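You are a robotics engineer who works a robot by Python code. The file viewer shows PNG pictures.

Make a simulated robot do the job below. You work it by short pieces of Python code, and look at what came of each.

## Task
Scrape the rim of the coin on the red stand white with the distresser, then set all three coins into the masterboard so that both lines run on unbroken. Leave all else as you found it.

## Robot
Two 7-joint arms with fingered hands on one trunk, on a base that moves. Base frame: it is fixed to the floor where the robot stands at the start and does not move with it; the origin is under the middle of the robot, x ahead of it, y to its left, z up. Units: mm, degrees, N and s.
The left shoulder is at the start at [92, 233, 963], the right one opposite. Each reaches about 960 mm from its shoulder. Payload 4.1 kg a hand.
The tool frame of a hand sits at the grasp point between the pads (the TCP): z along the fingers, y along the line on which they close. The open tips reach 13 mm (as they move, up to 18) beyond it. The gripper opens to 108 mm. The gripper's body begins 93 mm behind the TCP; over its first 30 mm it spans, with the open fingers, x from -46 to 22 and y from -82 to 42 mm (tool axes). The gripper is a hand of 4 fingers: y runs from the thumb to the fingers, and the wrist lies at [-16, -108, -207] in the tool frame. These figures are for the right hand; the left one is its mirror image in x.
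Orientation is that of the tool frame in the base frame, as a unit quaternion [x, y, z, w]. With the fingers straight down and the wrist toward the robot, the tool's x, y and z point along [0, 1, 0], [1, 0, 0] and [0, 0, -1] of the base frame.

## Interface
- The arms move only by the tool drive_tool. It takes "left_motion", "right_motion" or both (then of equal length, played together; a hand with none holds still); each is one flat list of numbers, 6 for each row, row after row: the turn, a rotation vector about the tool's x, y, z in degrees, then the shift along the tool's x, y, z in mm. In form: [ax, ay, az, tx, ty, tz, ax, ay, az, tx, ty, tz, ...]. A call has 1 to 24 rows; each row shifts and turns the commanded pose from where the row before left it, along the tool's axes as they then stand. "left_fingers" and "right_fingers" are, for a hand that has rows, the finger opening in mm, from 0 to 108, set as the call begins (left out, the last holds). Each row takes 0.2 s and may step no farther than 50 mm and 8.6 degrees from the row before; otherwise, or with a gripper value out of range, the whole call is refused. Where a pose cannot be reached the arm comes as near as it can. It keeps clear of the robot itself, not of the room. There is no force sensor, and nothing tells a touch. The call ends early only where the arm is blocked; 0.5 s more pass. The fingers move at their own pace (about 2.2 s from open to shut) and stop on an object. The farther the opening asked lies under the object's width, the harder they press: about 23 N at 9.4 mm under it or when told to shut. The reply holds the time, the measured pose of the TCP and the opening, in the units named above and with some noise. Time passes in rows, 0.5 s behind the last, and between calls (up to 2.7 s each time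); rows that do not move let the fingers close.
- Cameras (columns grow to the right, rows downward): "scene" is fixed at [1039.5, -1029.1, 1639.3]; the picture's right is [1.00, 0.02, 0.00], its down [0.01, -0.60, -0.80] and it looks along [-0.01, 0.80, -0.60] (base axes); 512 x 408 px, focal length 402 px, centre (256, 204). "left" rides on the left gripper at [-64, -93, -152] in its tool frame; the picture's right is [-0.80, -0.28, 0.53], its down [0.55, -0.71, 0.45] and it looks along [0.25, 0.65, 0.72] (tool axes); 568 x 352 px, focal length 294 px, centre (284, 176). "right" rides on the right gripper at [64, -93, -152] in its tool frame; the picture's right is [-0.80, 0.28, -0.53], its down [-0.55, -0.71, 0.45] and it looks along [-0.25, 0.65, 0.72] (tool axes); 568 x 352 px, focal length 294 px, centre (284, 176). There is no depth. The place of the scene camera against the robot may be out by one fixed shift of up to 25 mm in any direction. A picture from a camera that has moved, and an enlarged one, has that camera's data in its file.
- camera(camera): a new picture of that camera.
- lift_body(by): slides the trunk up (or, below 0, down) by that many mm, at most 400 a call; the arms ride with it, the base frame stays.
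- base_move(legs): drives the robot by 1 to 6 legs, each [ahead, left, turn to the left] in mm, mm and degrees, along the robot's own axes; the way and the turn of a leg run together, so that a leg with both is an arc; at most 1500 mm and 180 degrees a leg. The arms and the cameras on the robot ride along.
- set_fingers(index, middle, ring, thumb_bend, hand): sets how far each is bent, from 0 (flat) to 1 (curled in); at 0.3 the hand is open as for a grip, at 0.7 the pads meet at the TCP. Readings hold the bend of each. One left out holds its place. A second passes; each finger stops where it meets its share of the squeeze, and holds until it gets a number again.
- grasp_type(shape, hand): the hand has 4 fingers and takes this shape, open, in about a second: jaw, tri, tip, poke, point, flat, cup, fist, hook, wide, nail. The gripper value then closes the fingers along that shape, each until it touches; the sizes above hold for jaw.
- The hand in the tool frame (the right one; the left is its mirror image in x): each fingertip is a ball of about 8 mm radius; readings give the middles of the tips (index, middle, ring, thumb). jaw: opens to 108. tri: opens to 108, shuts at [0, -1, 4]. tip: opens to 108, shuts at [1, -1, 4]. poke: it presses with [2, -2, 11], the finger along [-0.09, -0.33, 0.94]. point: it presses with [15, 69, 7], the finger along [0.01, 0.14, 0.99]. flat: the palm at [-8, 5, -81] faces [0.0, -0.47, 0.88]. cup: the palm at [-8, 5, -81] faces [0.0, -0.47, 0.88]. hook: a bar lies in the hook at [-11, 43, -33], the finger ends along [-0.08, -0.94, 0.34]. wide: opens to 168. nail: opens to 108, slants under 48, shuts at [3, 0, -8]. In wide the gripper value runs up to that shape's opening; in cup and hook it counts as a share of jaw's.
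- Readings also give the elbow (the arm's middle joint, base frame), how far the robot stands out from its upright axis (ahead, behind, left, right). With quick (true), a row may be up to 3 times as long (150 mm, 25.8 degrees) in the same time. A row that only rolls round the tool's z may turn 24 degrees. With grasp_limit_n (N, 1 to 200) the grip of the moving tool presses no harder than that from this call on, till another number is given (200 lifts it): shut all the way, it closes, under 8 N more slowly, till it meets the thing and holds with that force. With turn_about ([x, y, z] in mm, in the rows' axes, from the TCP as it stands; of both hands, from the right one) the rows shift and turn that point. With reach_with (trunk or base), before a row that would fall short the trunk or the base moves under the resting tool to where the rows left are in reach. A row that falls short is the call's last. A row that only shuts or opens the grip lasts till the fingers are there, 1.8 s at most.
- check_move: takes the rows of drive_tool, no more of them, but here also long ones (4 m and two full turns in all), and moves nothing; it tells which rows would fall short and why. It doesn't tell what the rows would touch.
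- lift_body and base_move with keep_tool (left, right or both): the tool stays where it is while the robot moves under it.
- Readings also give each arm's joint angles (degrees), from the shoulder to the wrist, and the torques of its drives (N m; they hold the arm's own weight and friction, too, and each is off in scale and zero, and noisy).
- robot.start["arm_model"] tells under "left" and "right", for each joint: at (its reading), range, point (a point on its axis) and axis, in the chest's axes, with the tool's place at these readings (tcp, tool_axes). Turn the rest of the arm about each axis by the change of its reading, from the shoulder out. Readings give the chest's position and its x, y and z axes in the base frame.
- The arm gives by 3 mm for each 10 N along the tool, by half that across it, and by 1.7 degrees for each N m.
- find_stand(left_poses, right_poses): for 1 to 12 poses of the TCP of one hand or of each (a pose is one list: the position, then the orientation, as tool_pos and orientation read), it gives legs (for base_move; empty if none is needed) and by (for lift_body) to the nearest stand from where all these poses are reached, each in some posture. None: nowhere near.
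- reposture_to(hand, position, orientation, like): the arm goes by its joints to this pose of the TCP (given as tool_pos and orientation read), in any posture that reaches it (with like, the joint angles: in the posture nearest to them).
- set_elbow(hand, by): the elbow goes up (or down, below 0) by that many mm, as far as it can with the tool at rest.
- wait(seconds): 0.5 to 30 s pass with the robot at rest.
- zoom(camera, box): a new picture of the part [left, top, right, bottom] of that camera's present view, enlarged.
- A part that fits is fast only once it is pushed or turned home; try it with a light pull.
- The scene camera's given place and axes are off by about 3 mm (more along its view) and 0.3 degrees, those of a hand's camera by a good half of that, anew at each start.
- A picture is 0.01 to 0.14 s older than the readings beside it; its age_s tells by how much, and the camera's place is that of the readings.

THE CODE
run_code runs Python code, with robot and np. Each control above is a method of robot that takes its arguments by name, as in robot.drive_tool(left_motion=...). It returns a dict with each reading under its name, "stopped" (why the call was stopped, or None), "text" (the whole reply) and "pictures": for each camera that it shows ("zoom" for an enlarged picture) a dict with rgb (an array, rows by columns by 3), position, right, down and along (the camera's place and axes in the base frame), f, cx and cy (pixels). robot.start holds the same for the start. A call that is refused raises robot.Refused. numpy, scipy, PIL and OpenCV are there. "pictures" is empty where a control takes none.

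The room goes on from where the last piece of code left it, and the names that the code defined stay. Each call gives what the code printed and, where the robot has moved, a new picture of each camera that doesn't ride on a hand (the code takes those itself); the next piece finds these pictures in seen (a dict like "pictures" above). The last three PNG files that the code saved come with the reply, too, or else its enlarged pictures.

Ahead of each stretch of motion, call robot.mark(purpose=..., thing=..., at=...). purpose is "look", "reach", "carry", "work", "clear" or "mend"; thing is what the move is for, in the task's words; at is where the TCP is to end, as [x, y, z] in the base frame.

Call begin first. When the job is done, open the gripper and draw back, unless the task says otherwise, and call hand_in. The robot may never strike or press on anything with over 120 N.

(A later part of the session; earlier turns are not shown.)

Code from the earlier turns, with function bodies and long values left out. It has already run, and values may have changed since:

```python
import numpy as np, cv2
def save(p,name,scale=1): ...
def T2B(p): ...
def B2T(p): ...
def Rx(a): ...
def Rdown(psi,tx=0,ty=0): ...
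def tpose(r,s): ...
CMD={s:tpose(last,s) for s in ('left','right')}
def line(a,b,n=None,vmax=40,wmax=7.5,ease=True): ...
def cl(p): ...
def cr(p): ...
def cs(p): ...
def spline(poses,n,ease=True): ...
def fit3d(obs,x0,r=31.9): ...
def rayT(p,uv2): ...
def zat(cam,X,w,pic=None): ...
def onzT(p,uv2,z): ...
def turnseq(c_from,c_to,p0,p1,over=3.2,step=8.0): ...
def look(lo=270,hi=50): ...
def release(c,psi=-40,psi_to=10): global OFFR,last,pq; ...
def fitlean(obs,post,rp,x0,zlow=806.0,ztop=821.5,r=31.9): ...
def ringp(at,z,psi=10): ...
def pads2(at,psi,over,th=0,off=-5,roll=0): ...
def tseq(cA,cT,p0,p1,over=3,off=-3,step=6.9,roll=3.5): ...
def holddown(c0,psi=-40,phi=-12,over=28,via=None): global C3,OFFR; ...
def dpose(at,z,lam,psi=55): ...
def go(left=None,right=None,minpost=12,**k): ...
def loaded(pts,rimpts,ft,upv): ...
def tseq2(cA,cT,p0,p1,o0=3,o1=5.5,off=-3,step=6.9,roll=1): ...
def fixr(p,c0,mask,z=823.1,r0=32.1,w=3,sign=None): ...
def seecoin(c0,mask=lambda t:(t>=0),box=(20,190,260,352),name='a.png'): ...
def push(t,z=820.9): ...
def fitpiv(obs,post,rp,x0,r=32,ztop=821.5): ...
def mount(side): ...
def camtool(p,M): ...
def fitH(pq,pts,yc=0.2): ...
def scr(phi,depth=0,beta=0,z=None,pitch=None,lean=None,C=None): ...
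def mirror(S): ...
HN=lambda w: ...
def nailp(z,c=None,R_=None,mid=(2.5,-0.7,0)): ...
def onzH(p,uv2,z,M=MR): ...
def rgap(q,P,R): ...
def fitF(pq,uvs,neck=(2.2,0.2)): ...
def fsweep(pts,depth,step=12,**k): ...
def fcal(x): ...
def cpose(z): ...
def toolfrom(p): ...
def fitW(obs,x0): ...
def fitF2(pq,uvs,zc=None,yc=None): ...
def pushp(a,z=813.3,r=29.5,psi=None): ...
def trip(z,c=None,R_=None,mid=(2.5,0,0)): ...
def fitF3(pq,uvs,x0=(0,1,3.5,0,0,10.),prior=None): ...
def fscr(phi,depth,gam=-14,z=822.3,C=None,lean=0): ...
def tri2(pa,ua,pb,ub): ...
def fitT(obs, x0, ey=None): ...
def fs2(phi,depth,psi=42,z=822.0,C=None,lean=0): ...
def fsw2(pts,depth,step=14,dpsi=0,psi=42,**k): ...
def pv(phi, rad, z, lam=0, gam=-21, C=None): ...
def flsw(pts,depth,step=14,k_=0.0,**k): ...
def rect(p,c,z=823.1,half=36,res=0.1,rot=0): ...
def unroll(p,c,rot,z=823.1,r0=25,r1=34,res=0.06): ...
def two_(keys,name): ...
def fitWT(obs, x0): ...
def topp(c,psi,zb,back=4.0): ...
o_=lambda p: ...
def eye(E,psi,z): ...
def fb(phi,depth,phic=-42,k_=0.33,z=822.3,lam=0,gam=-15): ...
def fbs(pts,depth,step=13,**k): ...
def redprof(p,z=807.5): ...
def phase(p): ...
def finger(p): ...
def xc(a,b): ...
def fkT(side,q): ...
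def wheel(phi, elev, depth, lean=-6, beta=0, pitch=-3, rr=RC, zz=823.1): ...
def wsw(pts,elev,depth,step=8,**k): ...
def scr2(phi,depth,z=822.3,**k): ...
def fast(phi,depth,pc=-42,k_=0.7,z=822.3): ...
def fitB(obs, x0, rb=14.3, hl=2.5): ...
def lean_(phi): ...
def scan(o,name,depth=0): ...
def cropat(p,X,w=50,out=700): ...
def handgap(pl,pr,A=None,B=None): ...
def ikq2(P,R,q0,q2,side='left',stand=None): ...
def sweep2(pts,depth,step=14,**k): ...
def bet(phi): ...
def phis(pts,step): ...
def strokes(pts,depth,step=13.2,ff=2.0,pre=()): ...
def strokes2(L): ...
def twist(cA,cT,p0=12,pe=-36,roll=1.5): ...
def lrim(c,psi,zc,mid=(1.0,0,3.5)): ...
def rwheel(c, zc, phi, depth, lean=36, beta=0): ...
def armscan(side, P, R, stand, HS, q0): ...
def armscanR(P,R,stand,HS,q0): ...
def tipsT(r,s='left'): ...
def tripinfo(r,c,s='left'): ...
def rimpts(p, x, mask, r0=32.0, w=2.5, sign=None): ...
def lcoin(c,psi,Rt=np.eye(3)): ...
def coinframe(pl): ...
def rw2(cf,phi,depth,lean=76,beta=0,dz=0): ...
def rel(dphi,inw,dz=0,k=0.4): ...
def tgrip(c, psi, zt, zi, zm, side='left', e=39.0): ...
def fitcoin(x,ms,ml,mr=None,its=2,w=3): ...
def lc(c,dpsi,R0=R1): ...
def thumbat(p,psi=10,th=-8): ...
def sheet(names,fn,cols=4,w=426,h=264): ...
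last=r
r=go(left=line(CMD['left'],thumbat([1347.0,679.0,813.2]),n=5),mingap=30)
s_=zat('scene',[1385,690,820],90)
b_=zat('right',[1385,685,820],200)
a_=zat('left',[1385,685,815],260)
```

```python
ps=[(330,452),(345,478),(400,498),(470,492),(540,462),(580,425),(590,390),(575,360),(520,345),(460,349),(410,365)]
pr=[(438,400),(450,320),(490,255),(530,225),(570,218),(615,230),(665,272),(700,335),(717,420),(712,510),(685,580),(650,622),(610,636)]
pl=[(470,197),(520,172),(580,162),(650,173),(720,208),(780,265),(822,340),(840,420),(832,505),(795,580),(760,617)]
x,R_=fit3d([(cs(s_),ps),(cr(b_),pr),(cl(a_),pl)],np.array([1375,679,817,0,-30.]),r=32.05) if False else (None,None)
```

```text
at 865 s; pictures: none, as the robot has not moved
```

```python
x,R_=fit3d([(cs(s_),ps),(cr(b_),pr),(cl(a_),pl)],np.array([1375,679,817,0.1,-30.]),r=32.05)
x3=x
# index joints (outer side discs) seen from the scene camera, on the plane v = index side
def onv(p,uv2,v):
    d=rayT(p,uv2); o=B2T(p['position']); return o+d*(v-o[1])/d[1]
for n,uv,v in [('PIP',(750,420),670),('DIP',(702,492),668.5),('tip',(652,508),676),('thumb IP',(332,354),668),('thumb MP',(368,263),668)]:
    print(n,onv(cs(s_),uv,v).round(1))
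```

```text
centre [1374.67  680.53  818.31] normal [-0.55 -0.01  0.83] tilt 33.6 res 1.1 low [1347.99  680.07  800.56] high [1401.35  680.99  836.06]
PIP [1434.1  670.   862.1]
DIP [1430.6  668.5  837.2]
tip [1421.8  676.   819.9]
thumb IP [1343.7  668.   833.4]
thumb MP [1344.8  668.   864.8]
at 865 s; pictures: none, as the robot has not moved
```

```python
r=robot.set_fingers(index=0.755,middle=0.745,hand='left'); last=r
print(r['left_bend'],r['left_fingertips'],r['left_gripper_width'],r['left_shape']); print(tipsT(r,'left').round(1))
def looks(c=(1380,685,822),ws=(90,200,260)):
    global s_,a_,b_
    s_=zat('scene',c,ws[0]); save(s_,'s.png',2)
    b_=zat('right',c,ws[1]); save(b_,'b.png',2)
    a_=zat('left',c,ws[2]); save(a_,'a.png',2)
looks()
```

```text
[0.75, 0.74, 0.95, 0.41] [[-6.2, -3.7, -3.8], [10.9, -0.6, -2.5], [27.0, -6.7, -60.0], [6.4, -51.7, 2.8]] 35.1 fingers
[[1395.3  673.2  825.7]
 [1395.5  690.6  824.8]
 [1379.2  704.2  880.9]
 [1347.2  677.5  812.7]]
at 866 s; pictures: scene, s.png, b.png, a.png
```

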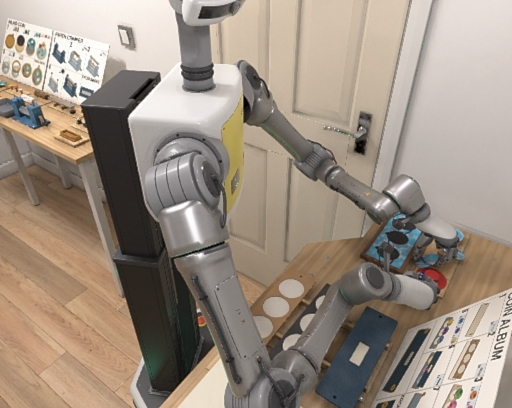

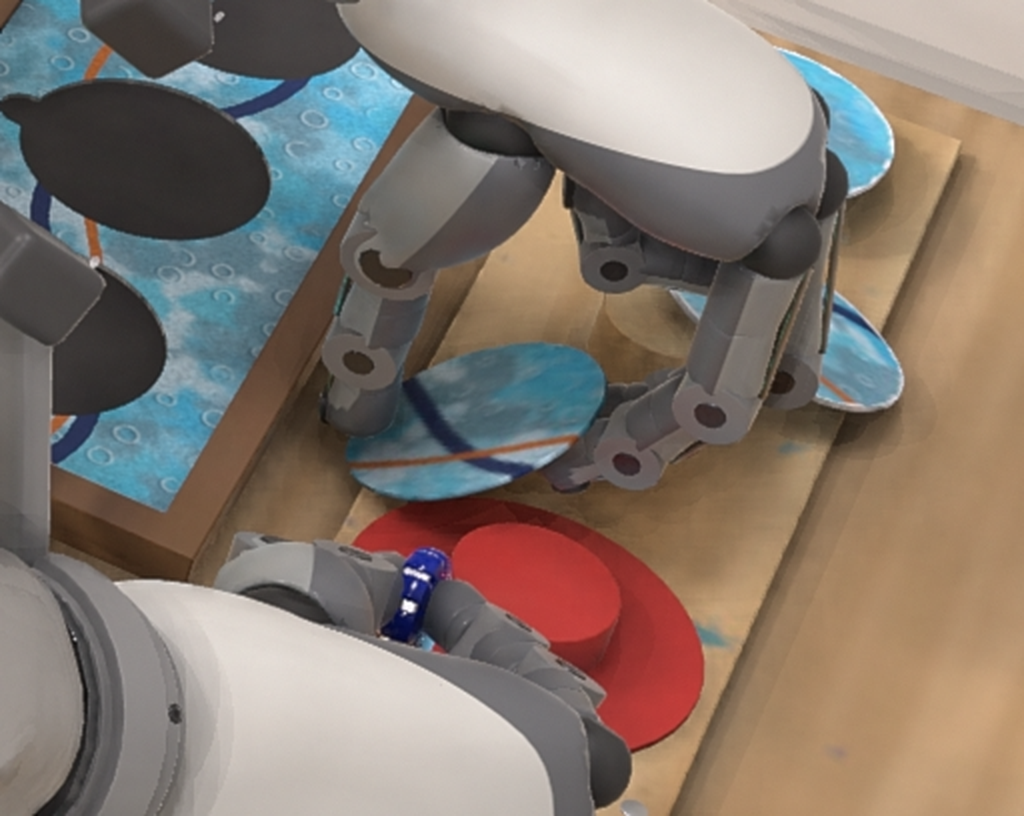

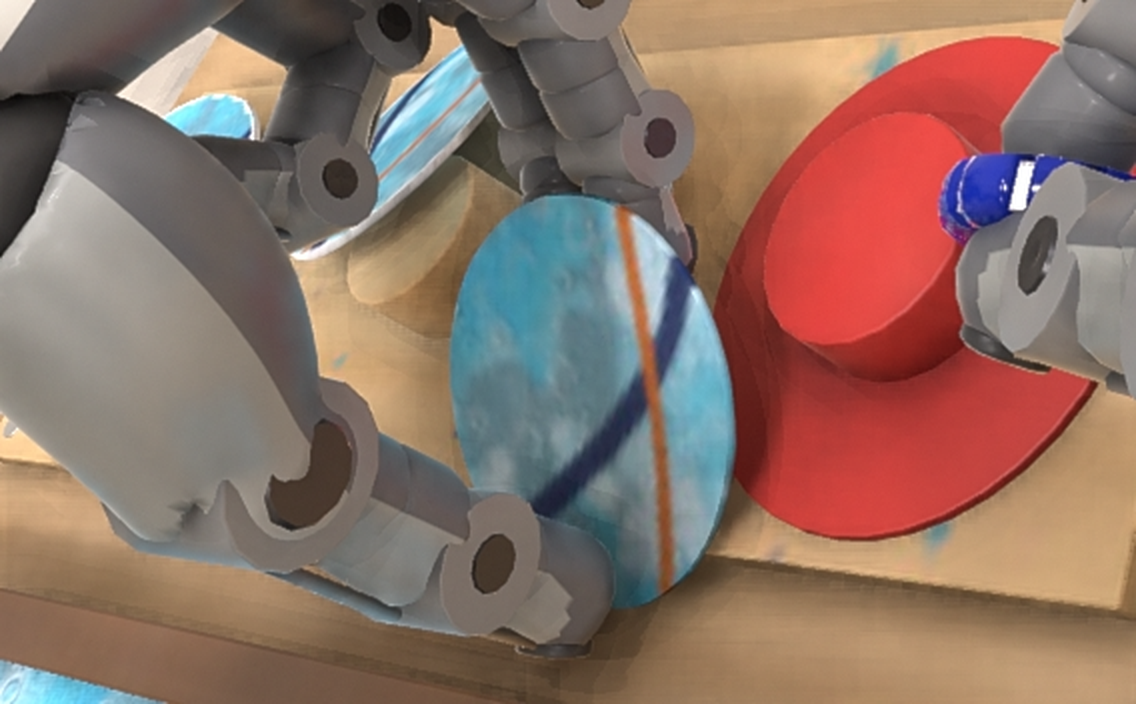

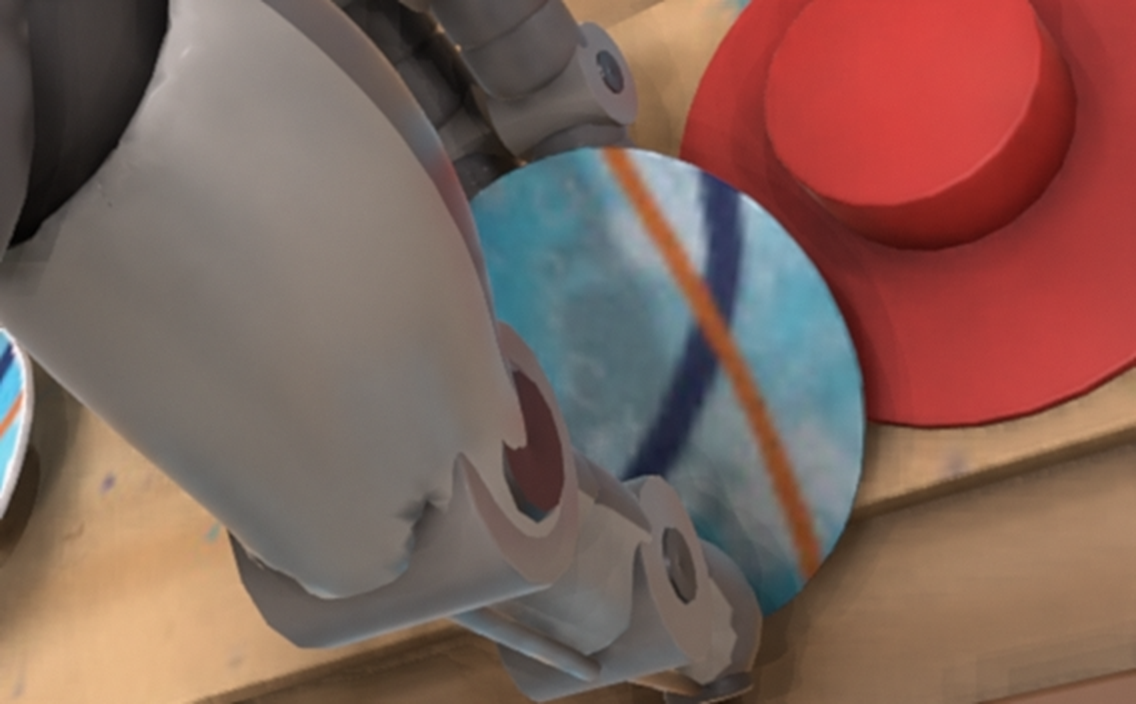

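```python
Fh=np.array([2.3,-2.1,-3.1]); P0,R0=CMD['left']; F0c=P0+R0@Fh; F0=np.array([1395.4,682,825.2])
def fat(F,th): R_=Rdown(10)@Rx(th); return F0c+(np.array(F)-F0)-R_@Fh,R_
way=[CMD['left'],fat([1392.3,682,830.0],-6.5),fat([1388.2,681.8,834.6],-5),fat([1377,681.3,841],-2.5),fat([1366,680.8,840],0)]
seq=spline(way,9)
robot.mark(purpose='mend',thing='coin of the red stand',at=list(T2B(seq[-1][0])))
r=go(left=seq,mingap=30)
print(r['left_bend'],r['left_fingertips']); print(tipsT(r,'left').round(1))
looks((1360,680,830))
```

```text
left elbow at end [950 789 958] least gap to wall/handle 70 38 ik err 0
{'time': 868.5, 'stopped': None}
left T [1369.54  680.13  839.  ] psi 10.1 z [   0.4   -0.2 -100. ] w 35.1 q [ 34.  28. -47. 106.  19. -77.  44.] elbow [947. 787. 958.]
right T [1390.47  566.87  858.7 ] psi 0.3 z [ -5.9  88.3 -46.6] w 2.7 q [ 24.  36. -61. 109. -18. -46. 144.] elbow [1252.   37.  944.]
left err [ 0.72 -1.01  1.47] [-0.09 -0.21  0.1 ]
[0.75, 0.74, 0.95, 0.41] [[-6.9, -4.3, -3.8], [10.9, -0.6, -2.5], [27.0, -6.7, -60.0], [6.4, -51.7, 2.8]]
[[1366.5  672.6  842.8]
 [1367.   690.8  841.5]
 [1358.   705.6  898.9]
 [1317.5  677.4  836. ]]
at 868 s; pictures: scene, s.png, b.png, a.png
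```

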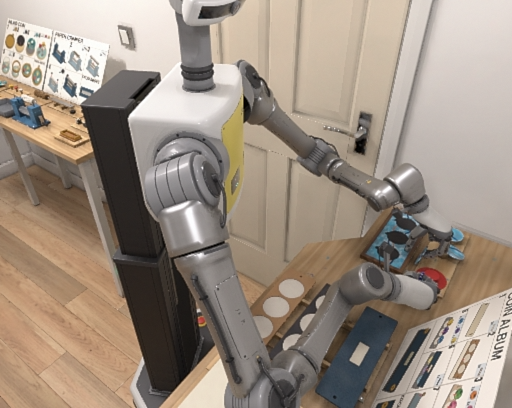

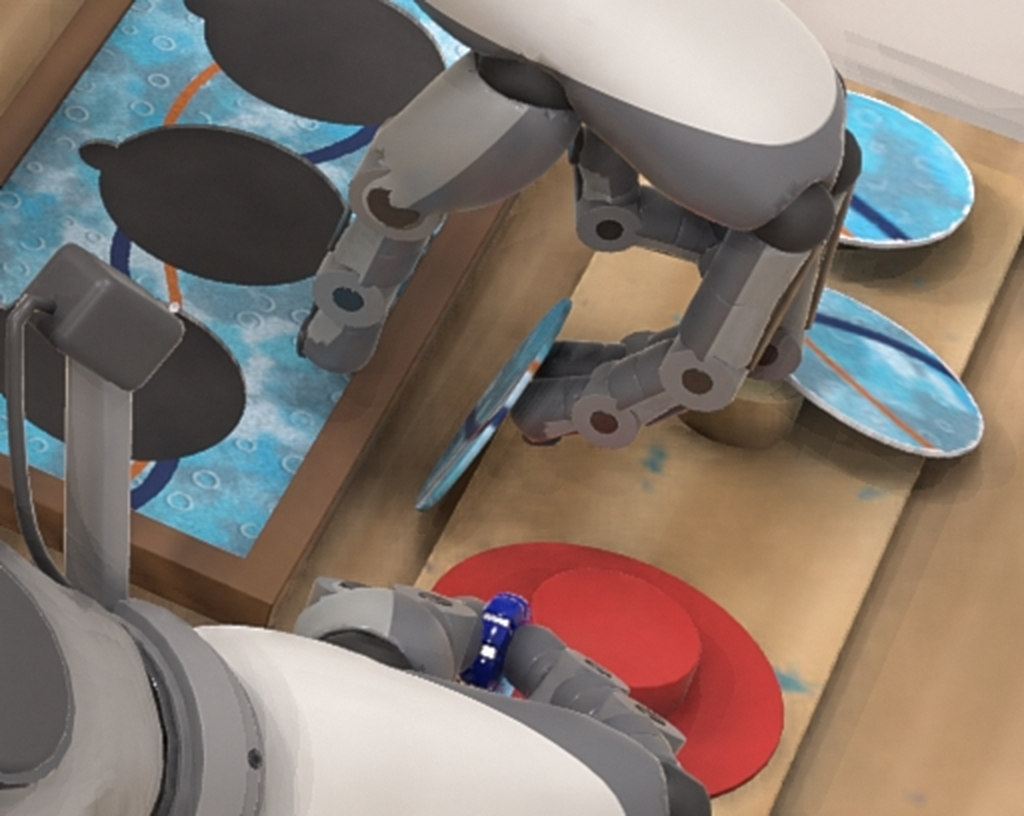

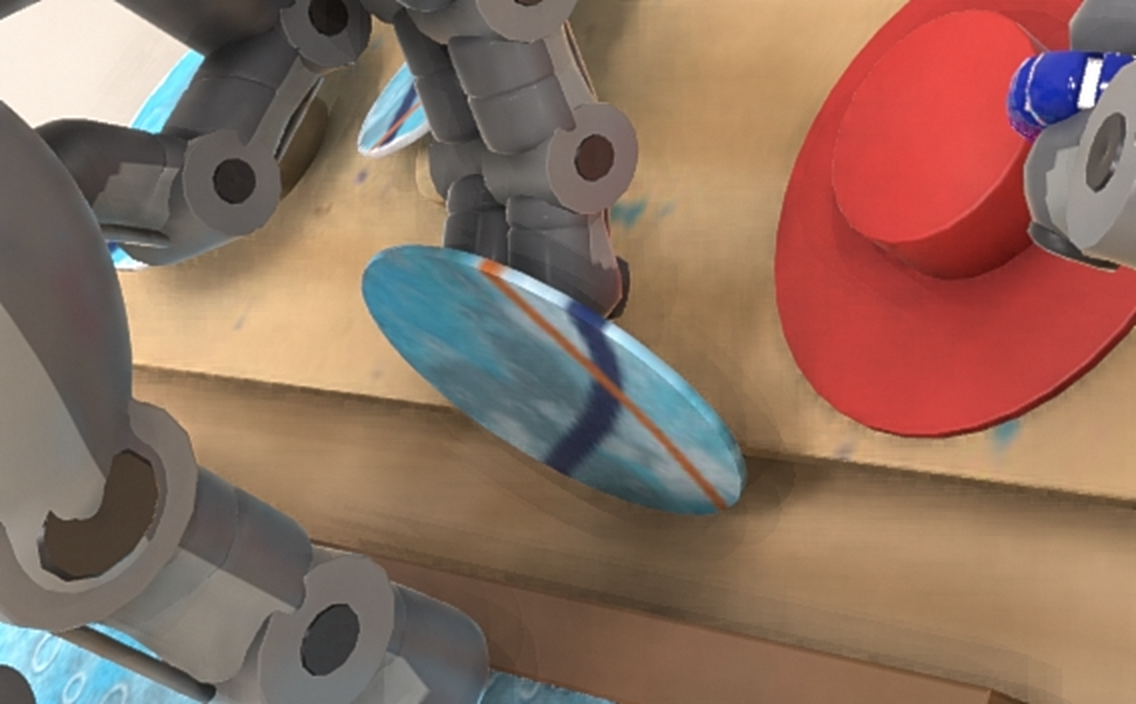

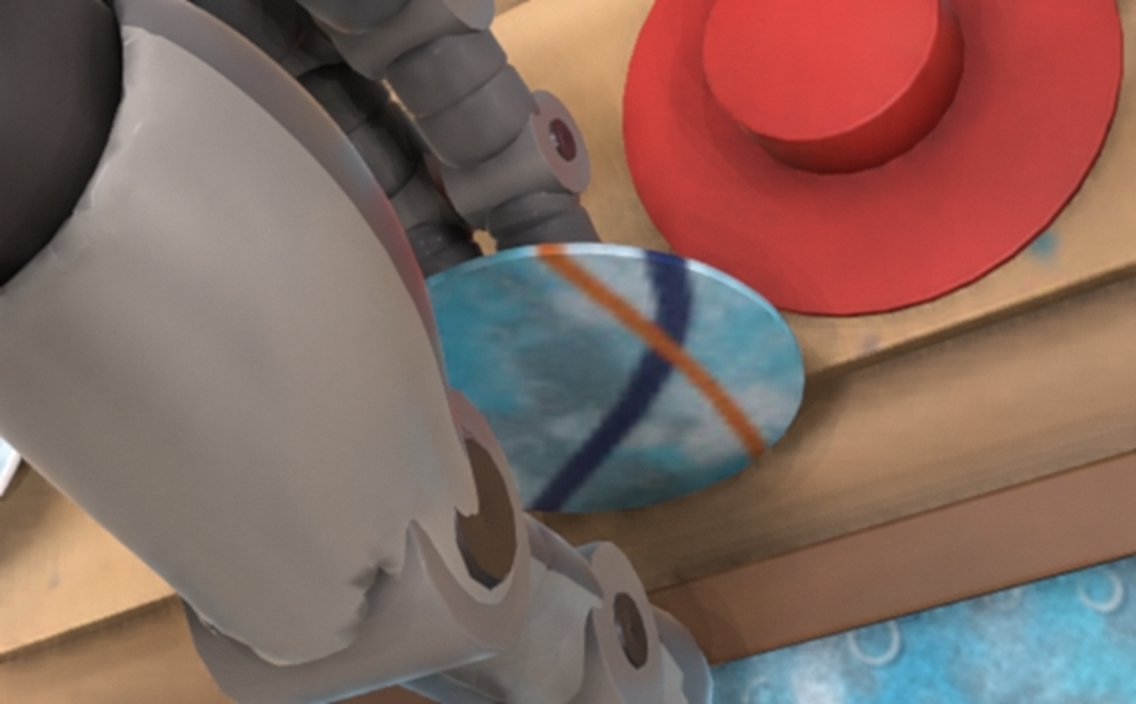

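```python
pr=[(362,285),(375,322),(420,380),(480,428),(550,470),(620,498),(690,514),(730,505),(735,470),(690,410),(620,345),(560,305),(490,272),(420,253),(380,258)]
pl=[(450,277),(520,257),(600,252),(680,262),(750,293),(795,345),(803,385),(780,440),(720,480),(650,503),(570,513)]
ps=[(418,505),(440,462),(480,400),(525,340),(562,300)]
x,R_=fit3d([(cs(s_),ps),(cr(b_),pr),(cl(a_),pl)],np.array([1355,680,831,0.1,-76.]),r=32.05)
```

```text
centre [1355.08  681.49  829.26] normal [-0.97  0.01  0.26] tilt 74.9 res 1.71 low [1346.73  681.56  798.32] high [1363.43  681.42  860.2 ]
at 868 s; pictures: none, as the robot has not moved
```

```python
r=robot.set_fingers(thumb_bend=0.57,hand='left'); last=r
print(r['left_bend'],r['left_fingertips'],r['left_gripper_width'],r['left_shape']); print(tipsT(r,'left').round(1))
looks((1355,680,830))
```

```text
[0.75, 0.74, 0.95, 0.55] [[-6.9, -4.3, -3.8], [10.9, -0.6, -2.5], [27.0, -6.7, -60.0], [2.0, -27.0, 3.9]] 10.7 fingers
[[1366.7  672.6  842.8]
 [1367.2  690.8  841.5]
 [1358.2  705.7  898.9]
 [1342.8  677.4  835. ]]
at 870 s; pictures: scene, s.png, b.png, a.png
```

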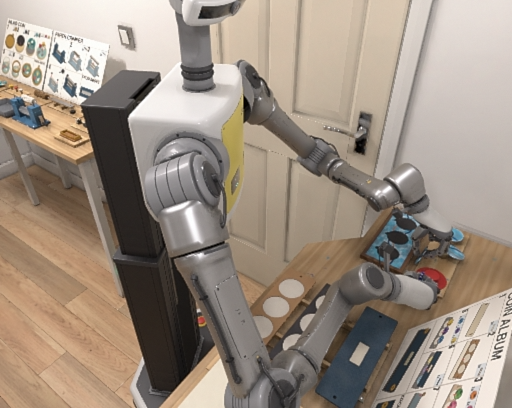

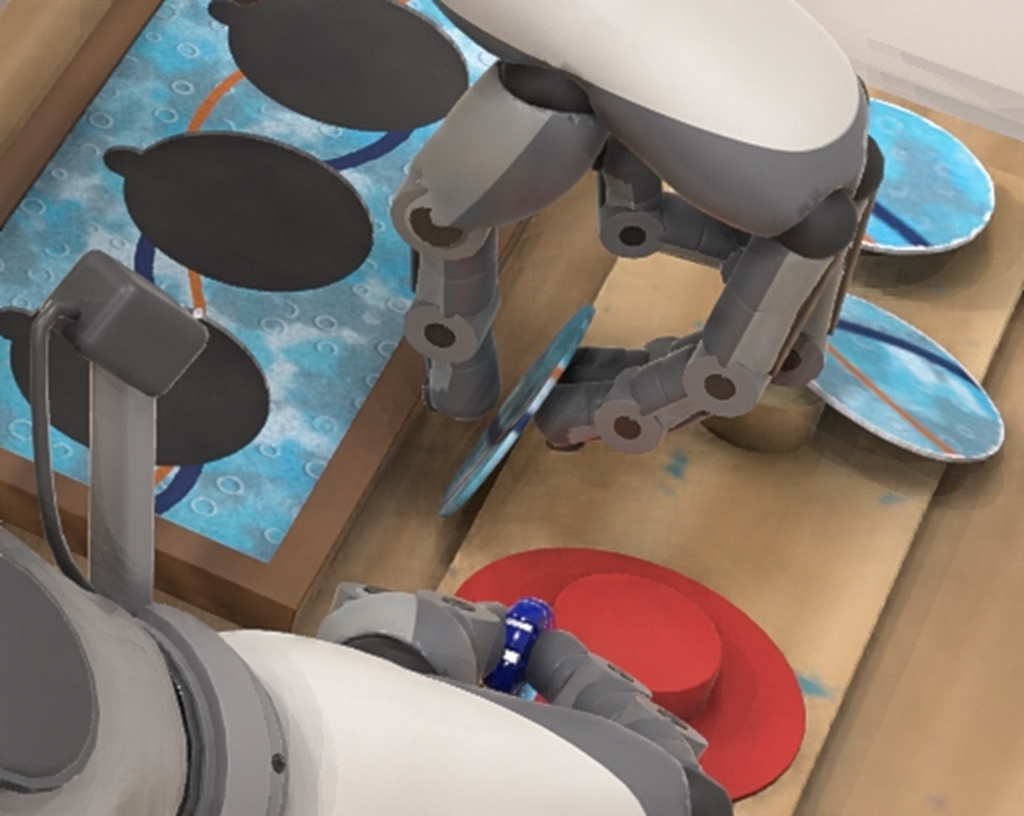

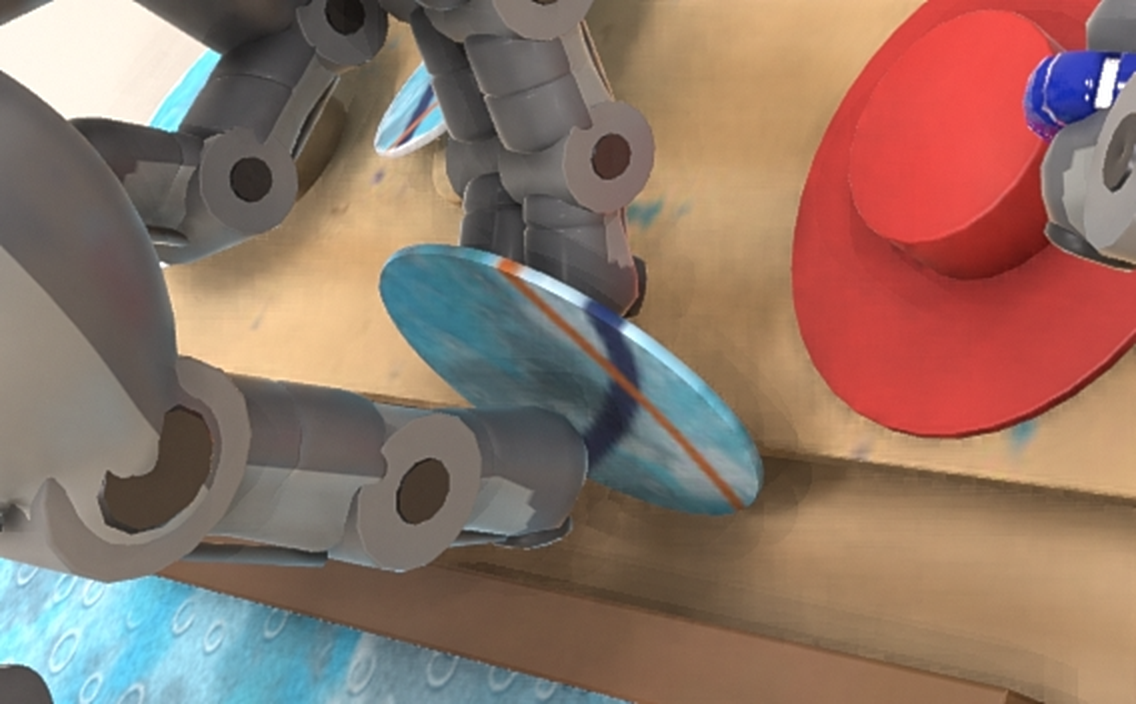

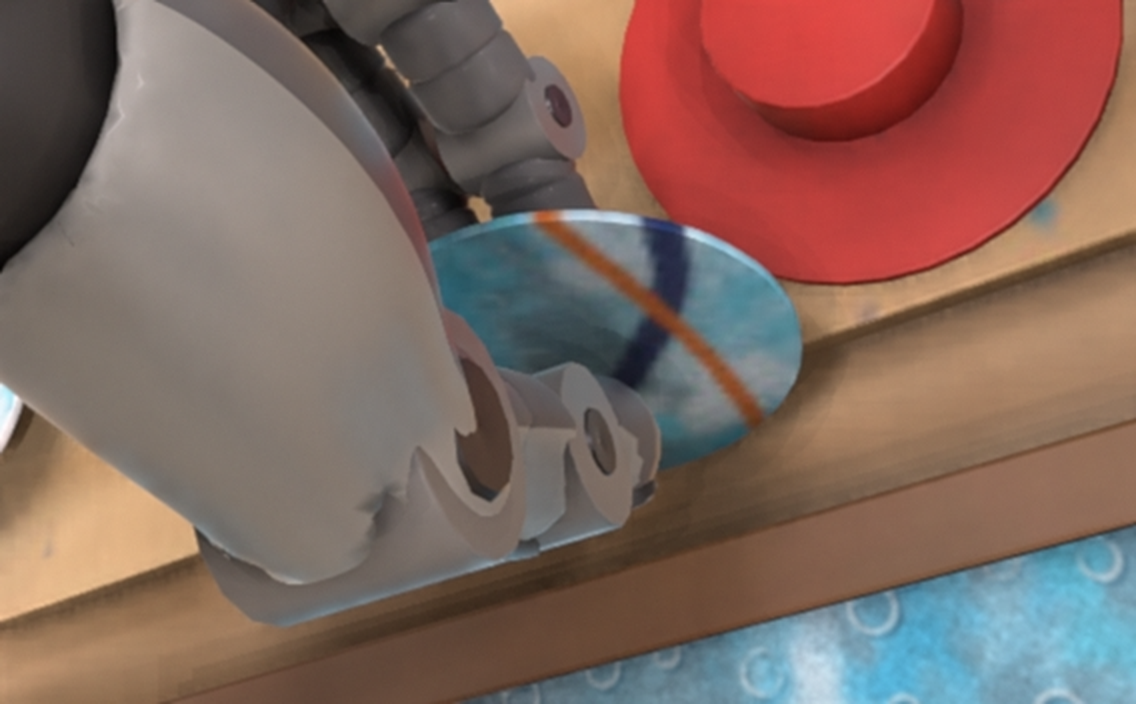

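```python
P0,R0=CMD['left']
tgt=(np.array([1351.0,682.3,P0[2]-0.5]),R0)
robot.mark(purpose='reach',thing='coin of the red stand',at=list(T2B(tgt[0])))
r=go(left=line(CMD['left'],tgt,n=3),lf=7,mingap=25)
print(r['left_bend'],r['left_fingertips'],r['left_shape']); print(tipsT(r,'left').round(1))
looks((1352,680,830))
```

```text
left elbow at end [934 793 954] least gap to wall/handle 66 37 ik err 0
{'time': 870.9, 'stopped': None}
left T [1352.    680.58  836.5 ] psi 10.1 z [   0.6   -0.2 -100. ] w 8.5 q [ 32.  29. -46. 110.  19. -78.  44.] elbow [933. 794. 954.]
right T [1390.47  566.87  858.6 ] psi 0.3 z [ -5.9  88.3 -46.6] w 2.7 q [ 24.  36. -61. 109. -18. -46. 144.] elbow [1252.   37.  944.]
left err [ 1.   -1.72 -0.53] [-0.13 -0.32  0.1 ]
[0.69, 0.7, 0.95, 0.67] [[-8.5, 10.5, 4.2], [9.4, 8.6, 3.2], [26.8, -7.3, -59.2], [-1.1, -10.2, 2.4]] tri
[[1363.8  674.   832.4]
 [1358.8  691.3  833.3]
 [1339.8  705.8  895.6]
 [1342.2  677.7  834.1]]
at 871 s; pictures: scene, s.png, b.png, a.png
```

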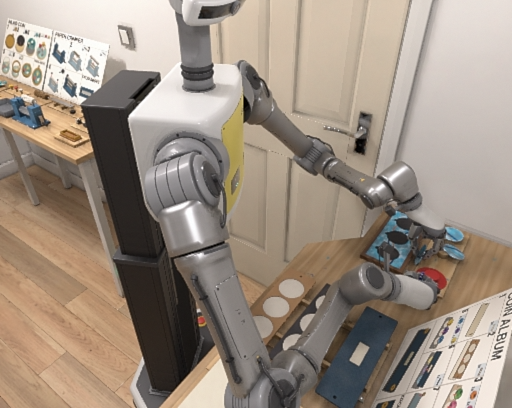

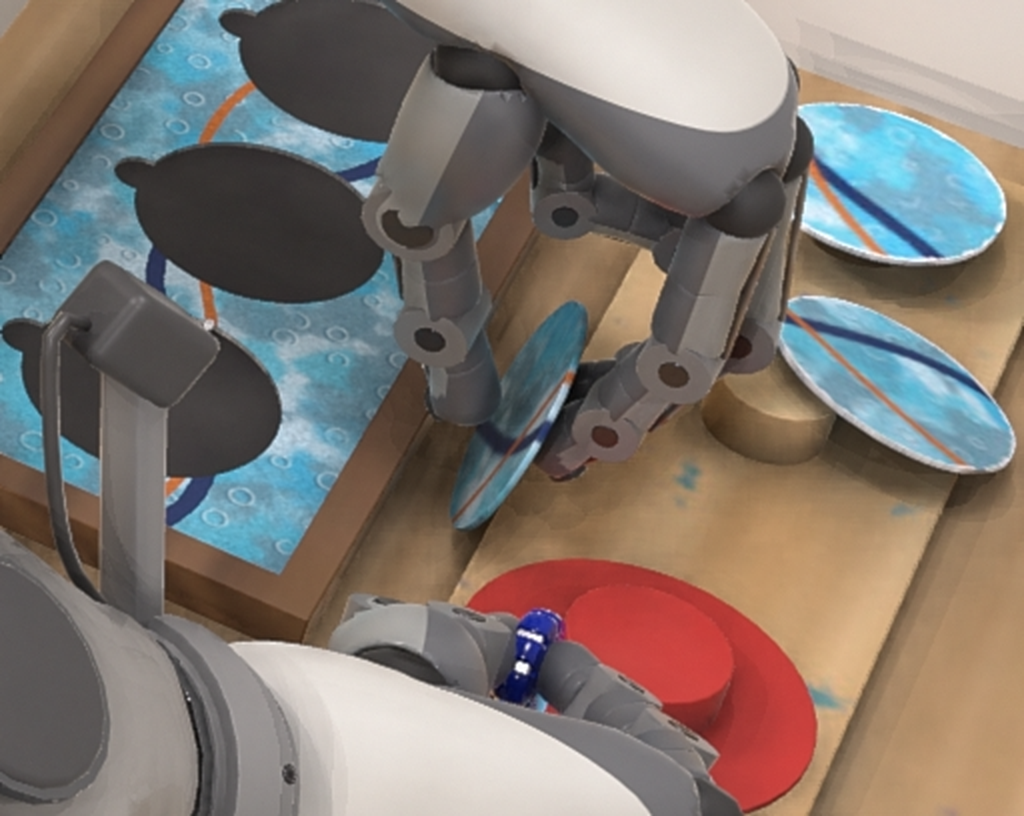

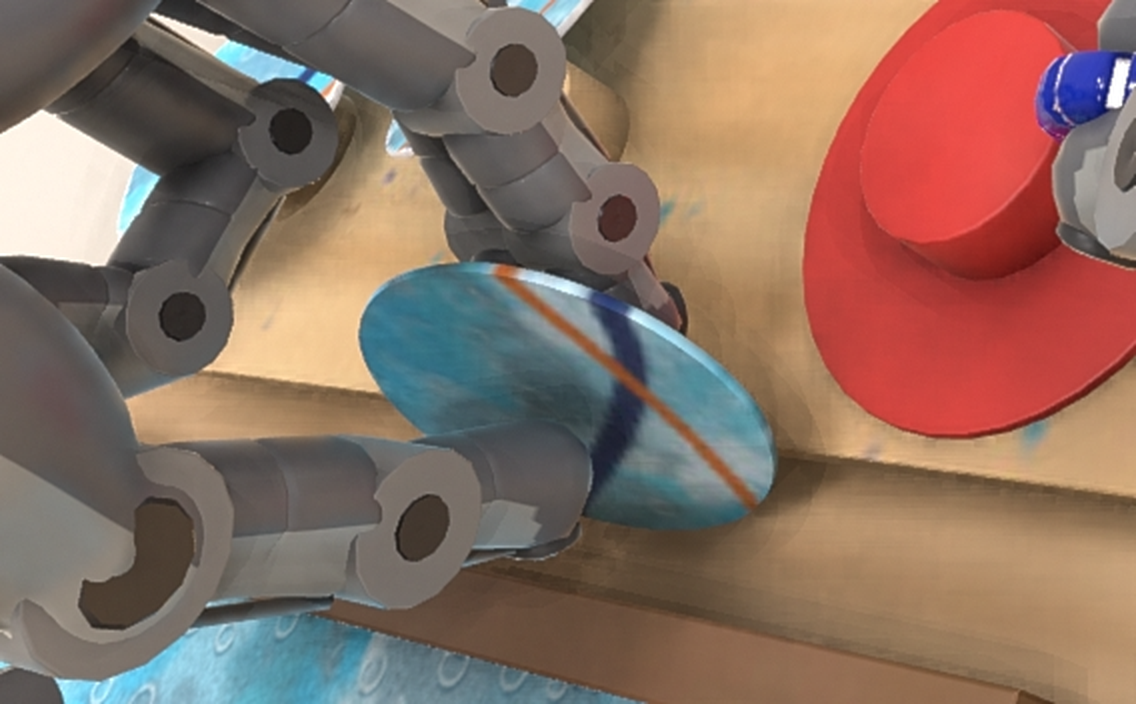

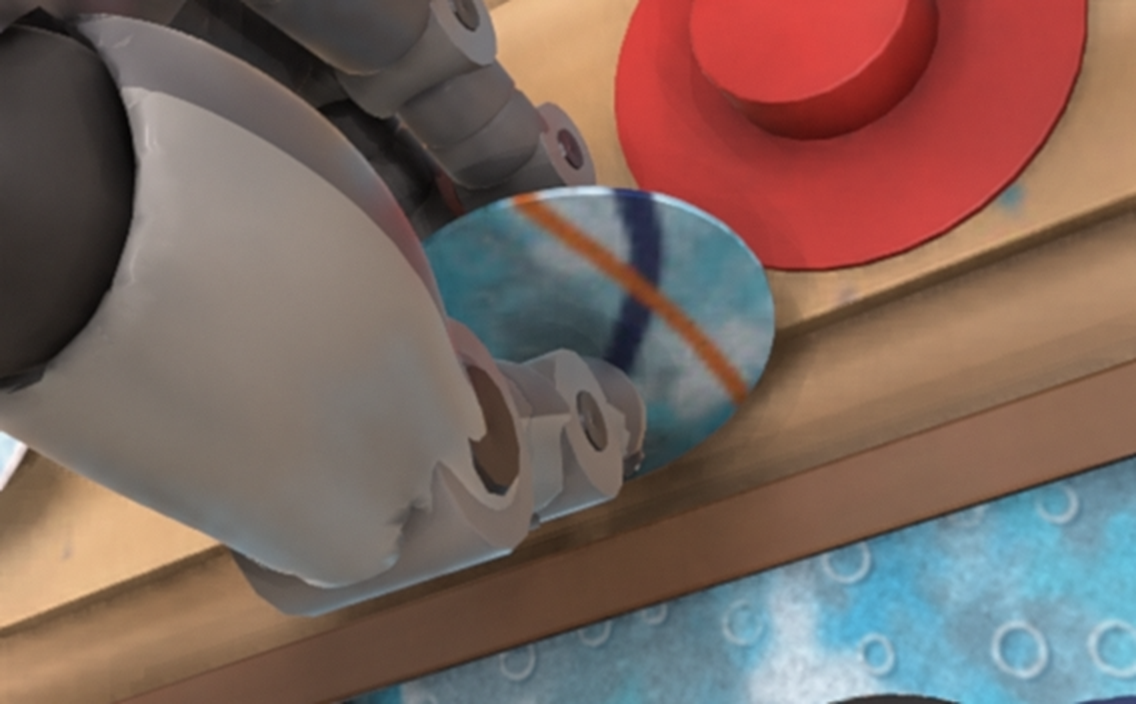

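```python
P0,R0=CMD['left']
seq=[(P0,R0),(P0+[0,0,0.7],R0),(P0+[0,0,2.0],R0),(P0+[0,0,3.0],R0),(P0+[0,0,7],R0),(P0+[0,0,14],R0),(P0+[0,0,22],R0)]
robot.mark(purpose='carry',thing='coin of the red stand',at=list(T2B(seq[-1][0])))
r=go(left=seq,lf=0,mingap=25)
print(r['left_bend'],r['left_fingertips'],r['left_shape']); print(tipsT(r,'left').round(1))
looks((1352,680,850))
```

```text
left elbow at end [940 797 961] least gap to wall/handle 62 30 ik err 0
{'time': 873.4, 'stopped': None}
left T [1351.64  680.57  857.  ] psi 10.1 z [   0.4   -0.2 -100. ] w 0.0 q [ 33.  30. -45. 112.  20. -81.  44.] elbow [941. 797. 960.]
right T [1390.47  566.87  858.6 ] psi 0.3 z [ -5.9  88.3 -46.6] w 2.7 q [ 24.  36. -61. 109. -18. -46. 144.] elbow [1252.   37.  944.]
left err [ 0.64 -1.73 -2.03] [-0.09 -0.21  0.1 ]
[0.7, 0.7, 1.0, 0.71] [[-9.9, 6.8, 3.4], [7.1, 6.5, 2.5], [26.8, -4.8, -71.2], [-1.7, -6.3, 2.4]] tri
[[1360.1  672.   853.6]
 [1356.8  688.7  854.5]
 [1341.9  706.2  928.1]
 [1345.7  677.8  854.6]]
at 873 s; pictures: scene, s.png, b.png, a.png
```

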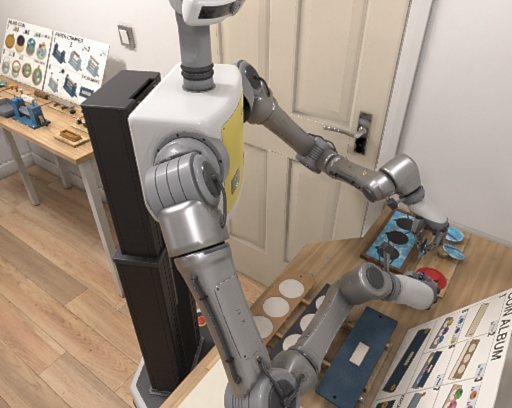

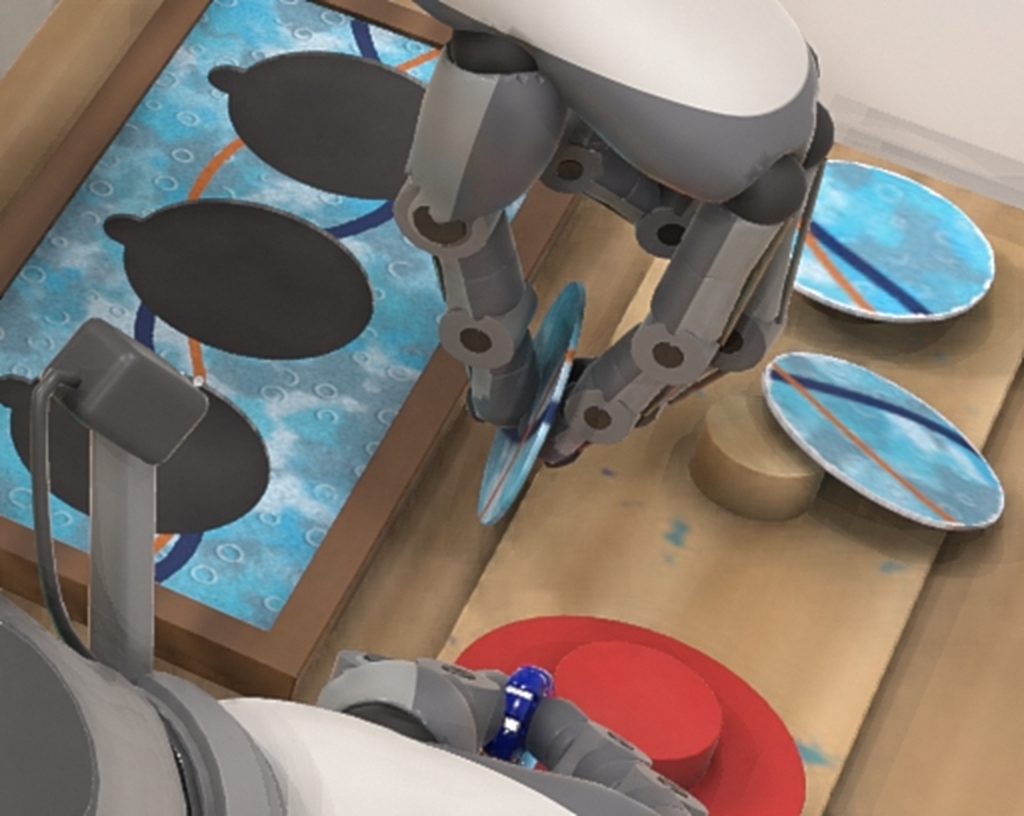

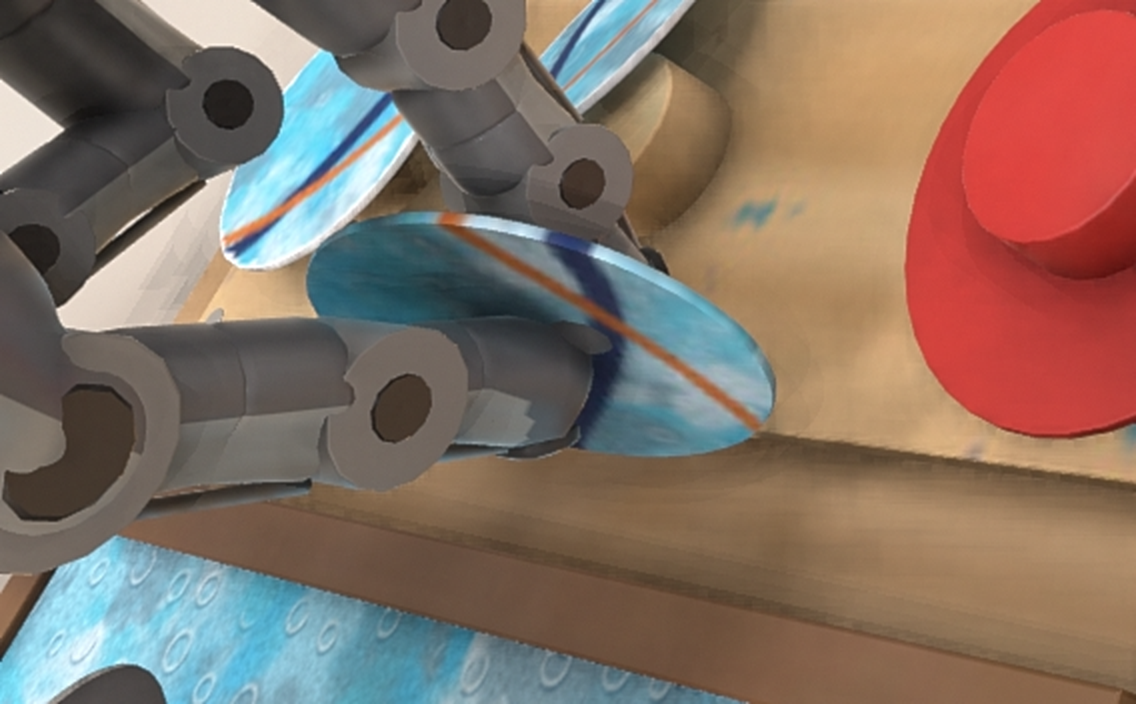

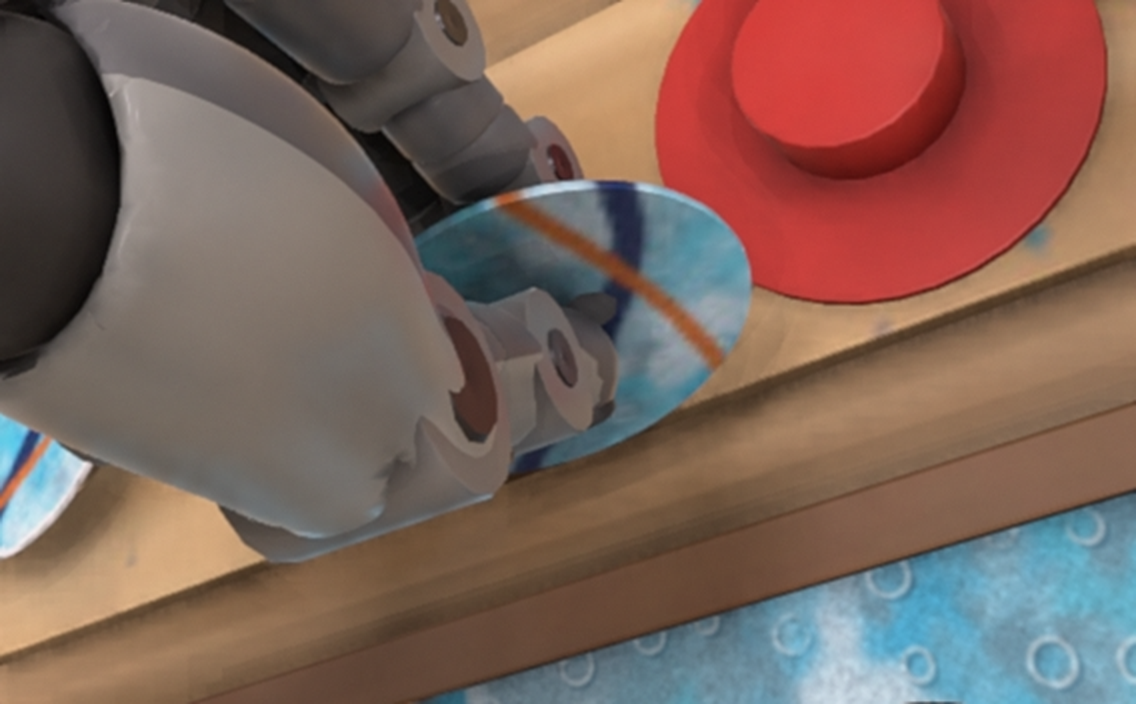

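```python
pr=[(308,285),(318,252),(360,230),(410,223),(480,228),(550,243),(620,268),(690,305),(745,350),(770,390),(762,428),(720,450),(660,457),(600,453)]
pl=[(430,240),(480,213),(540,196),(600,191),(660,198),(715,222),(748,270),(742,325),(705,378),(650,425),(590,455),(540,470)]
ps=[(582,283),(560,298),(540,335),(492,445),(480,490),(482,520)]
x,R_=fit3d([(cs(s_),ps),(cr(b_),pr),(cl(a_),pl)],np.array([1351,680,852,0.1,-78.]),r=32.05)
PL,RL=tpose(last,'left'); nC=R_[:,2]; cmid=x[:3]-0.8*nC
print('in left hand: centre',RL.T@(cmid-PL),'normal',RL.T@nC)
z1=zat('left',[1385,570,858],110); save(z1,'a.png',2)
z2=zat('right',[1385,570,858],110); save(z2,'b.png',2)
z3=zat('scene',[1385,570,858],50); save(z3,'s.png',2)
```

```text
centre [1353.    682.88  852.95] normal [-0.97 -0.2   0.13] tilt 82.8 res 1.21 low [1349.06  682.02  821.15] high [1356.94  683.74  884.74]
in left hand: centre [2.06 2.53 4.16] normal [-0.02 -0.99 -0.13]
at 873 s; pictures: a.png, b.png, s.png
```

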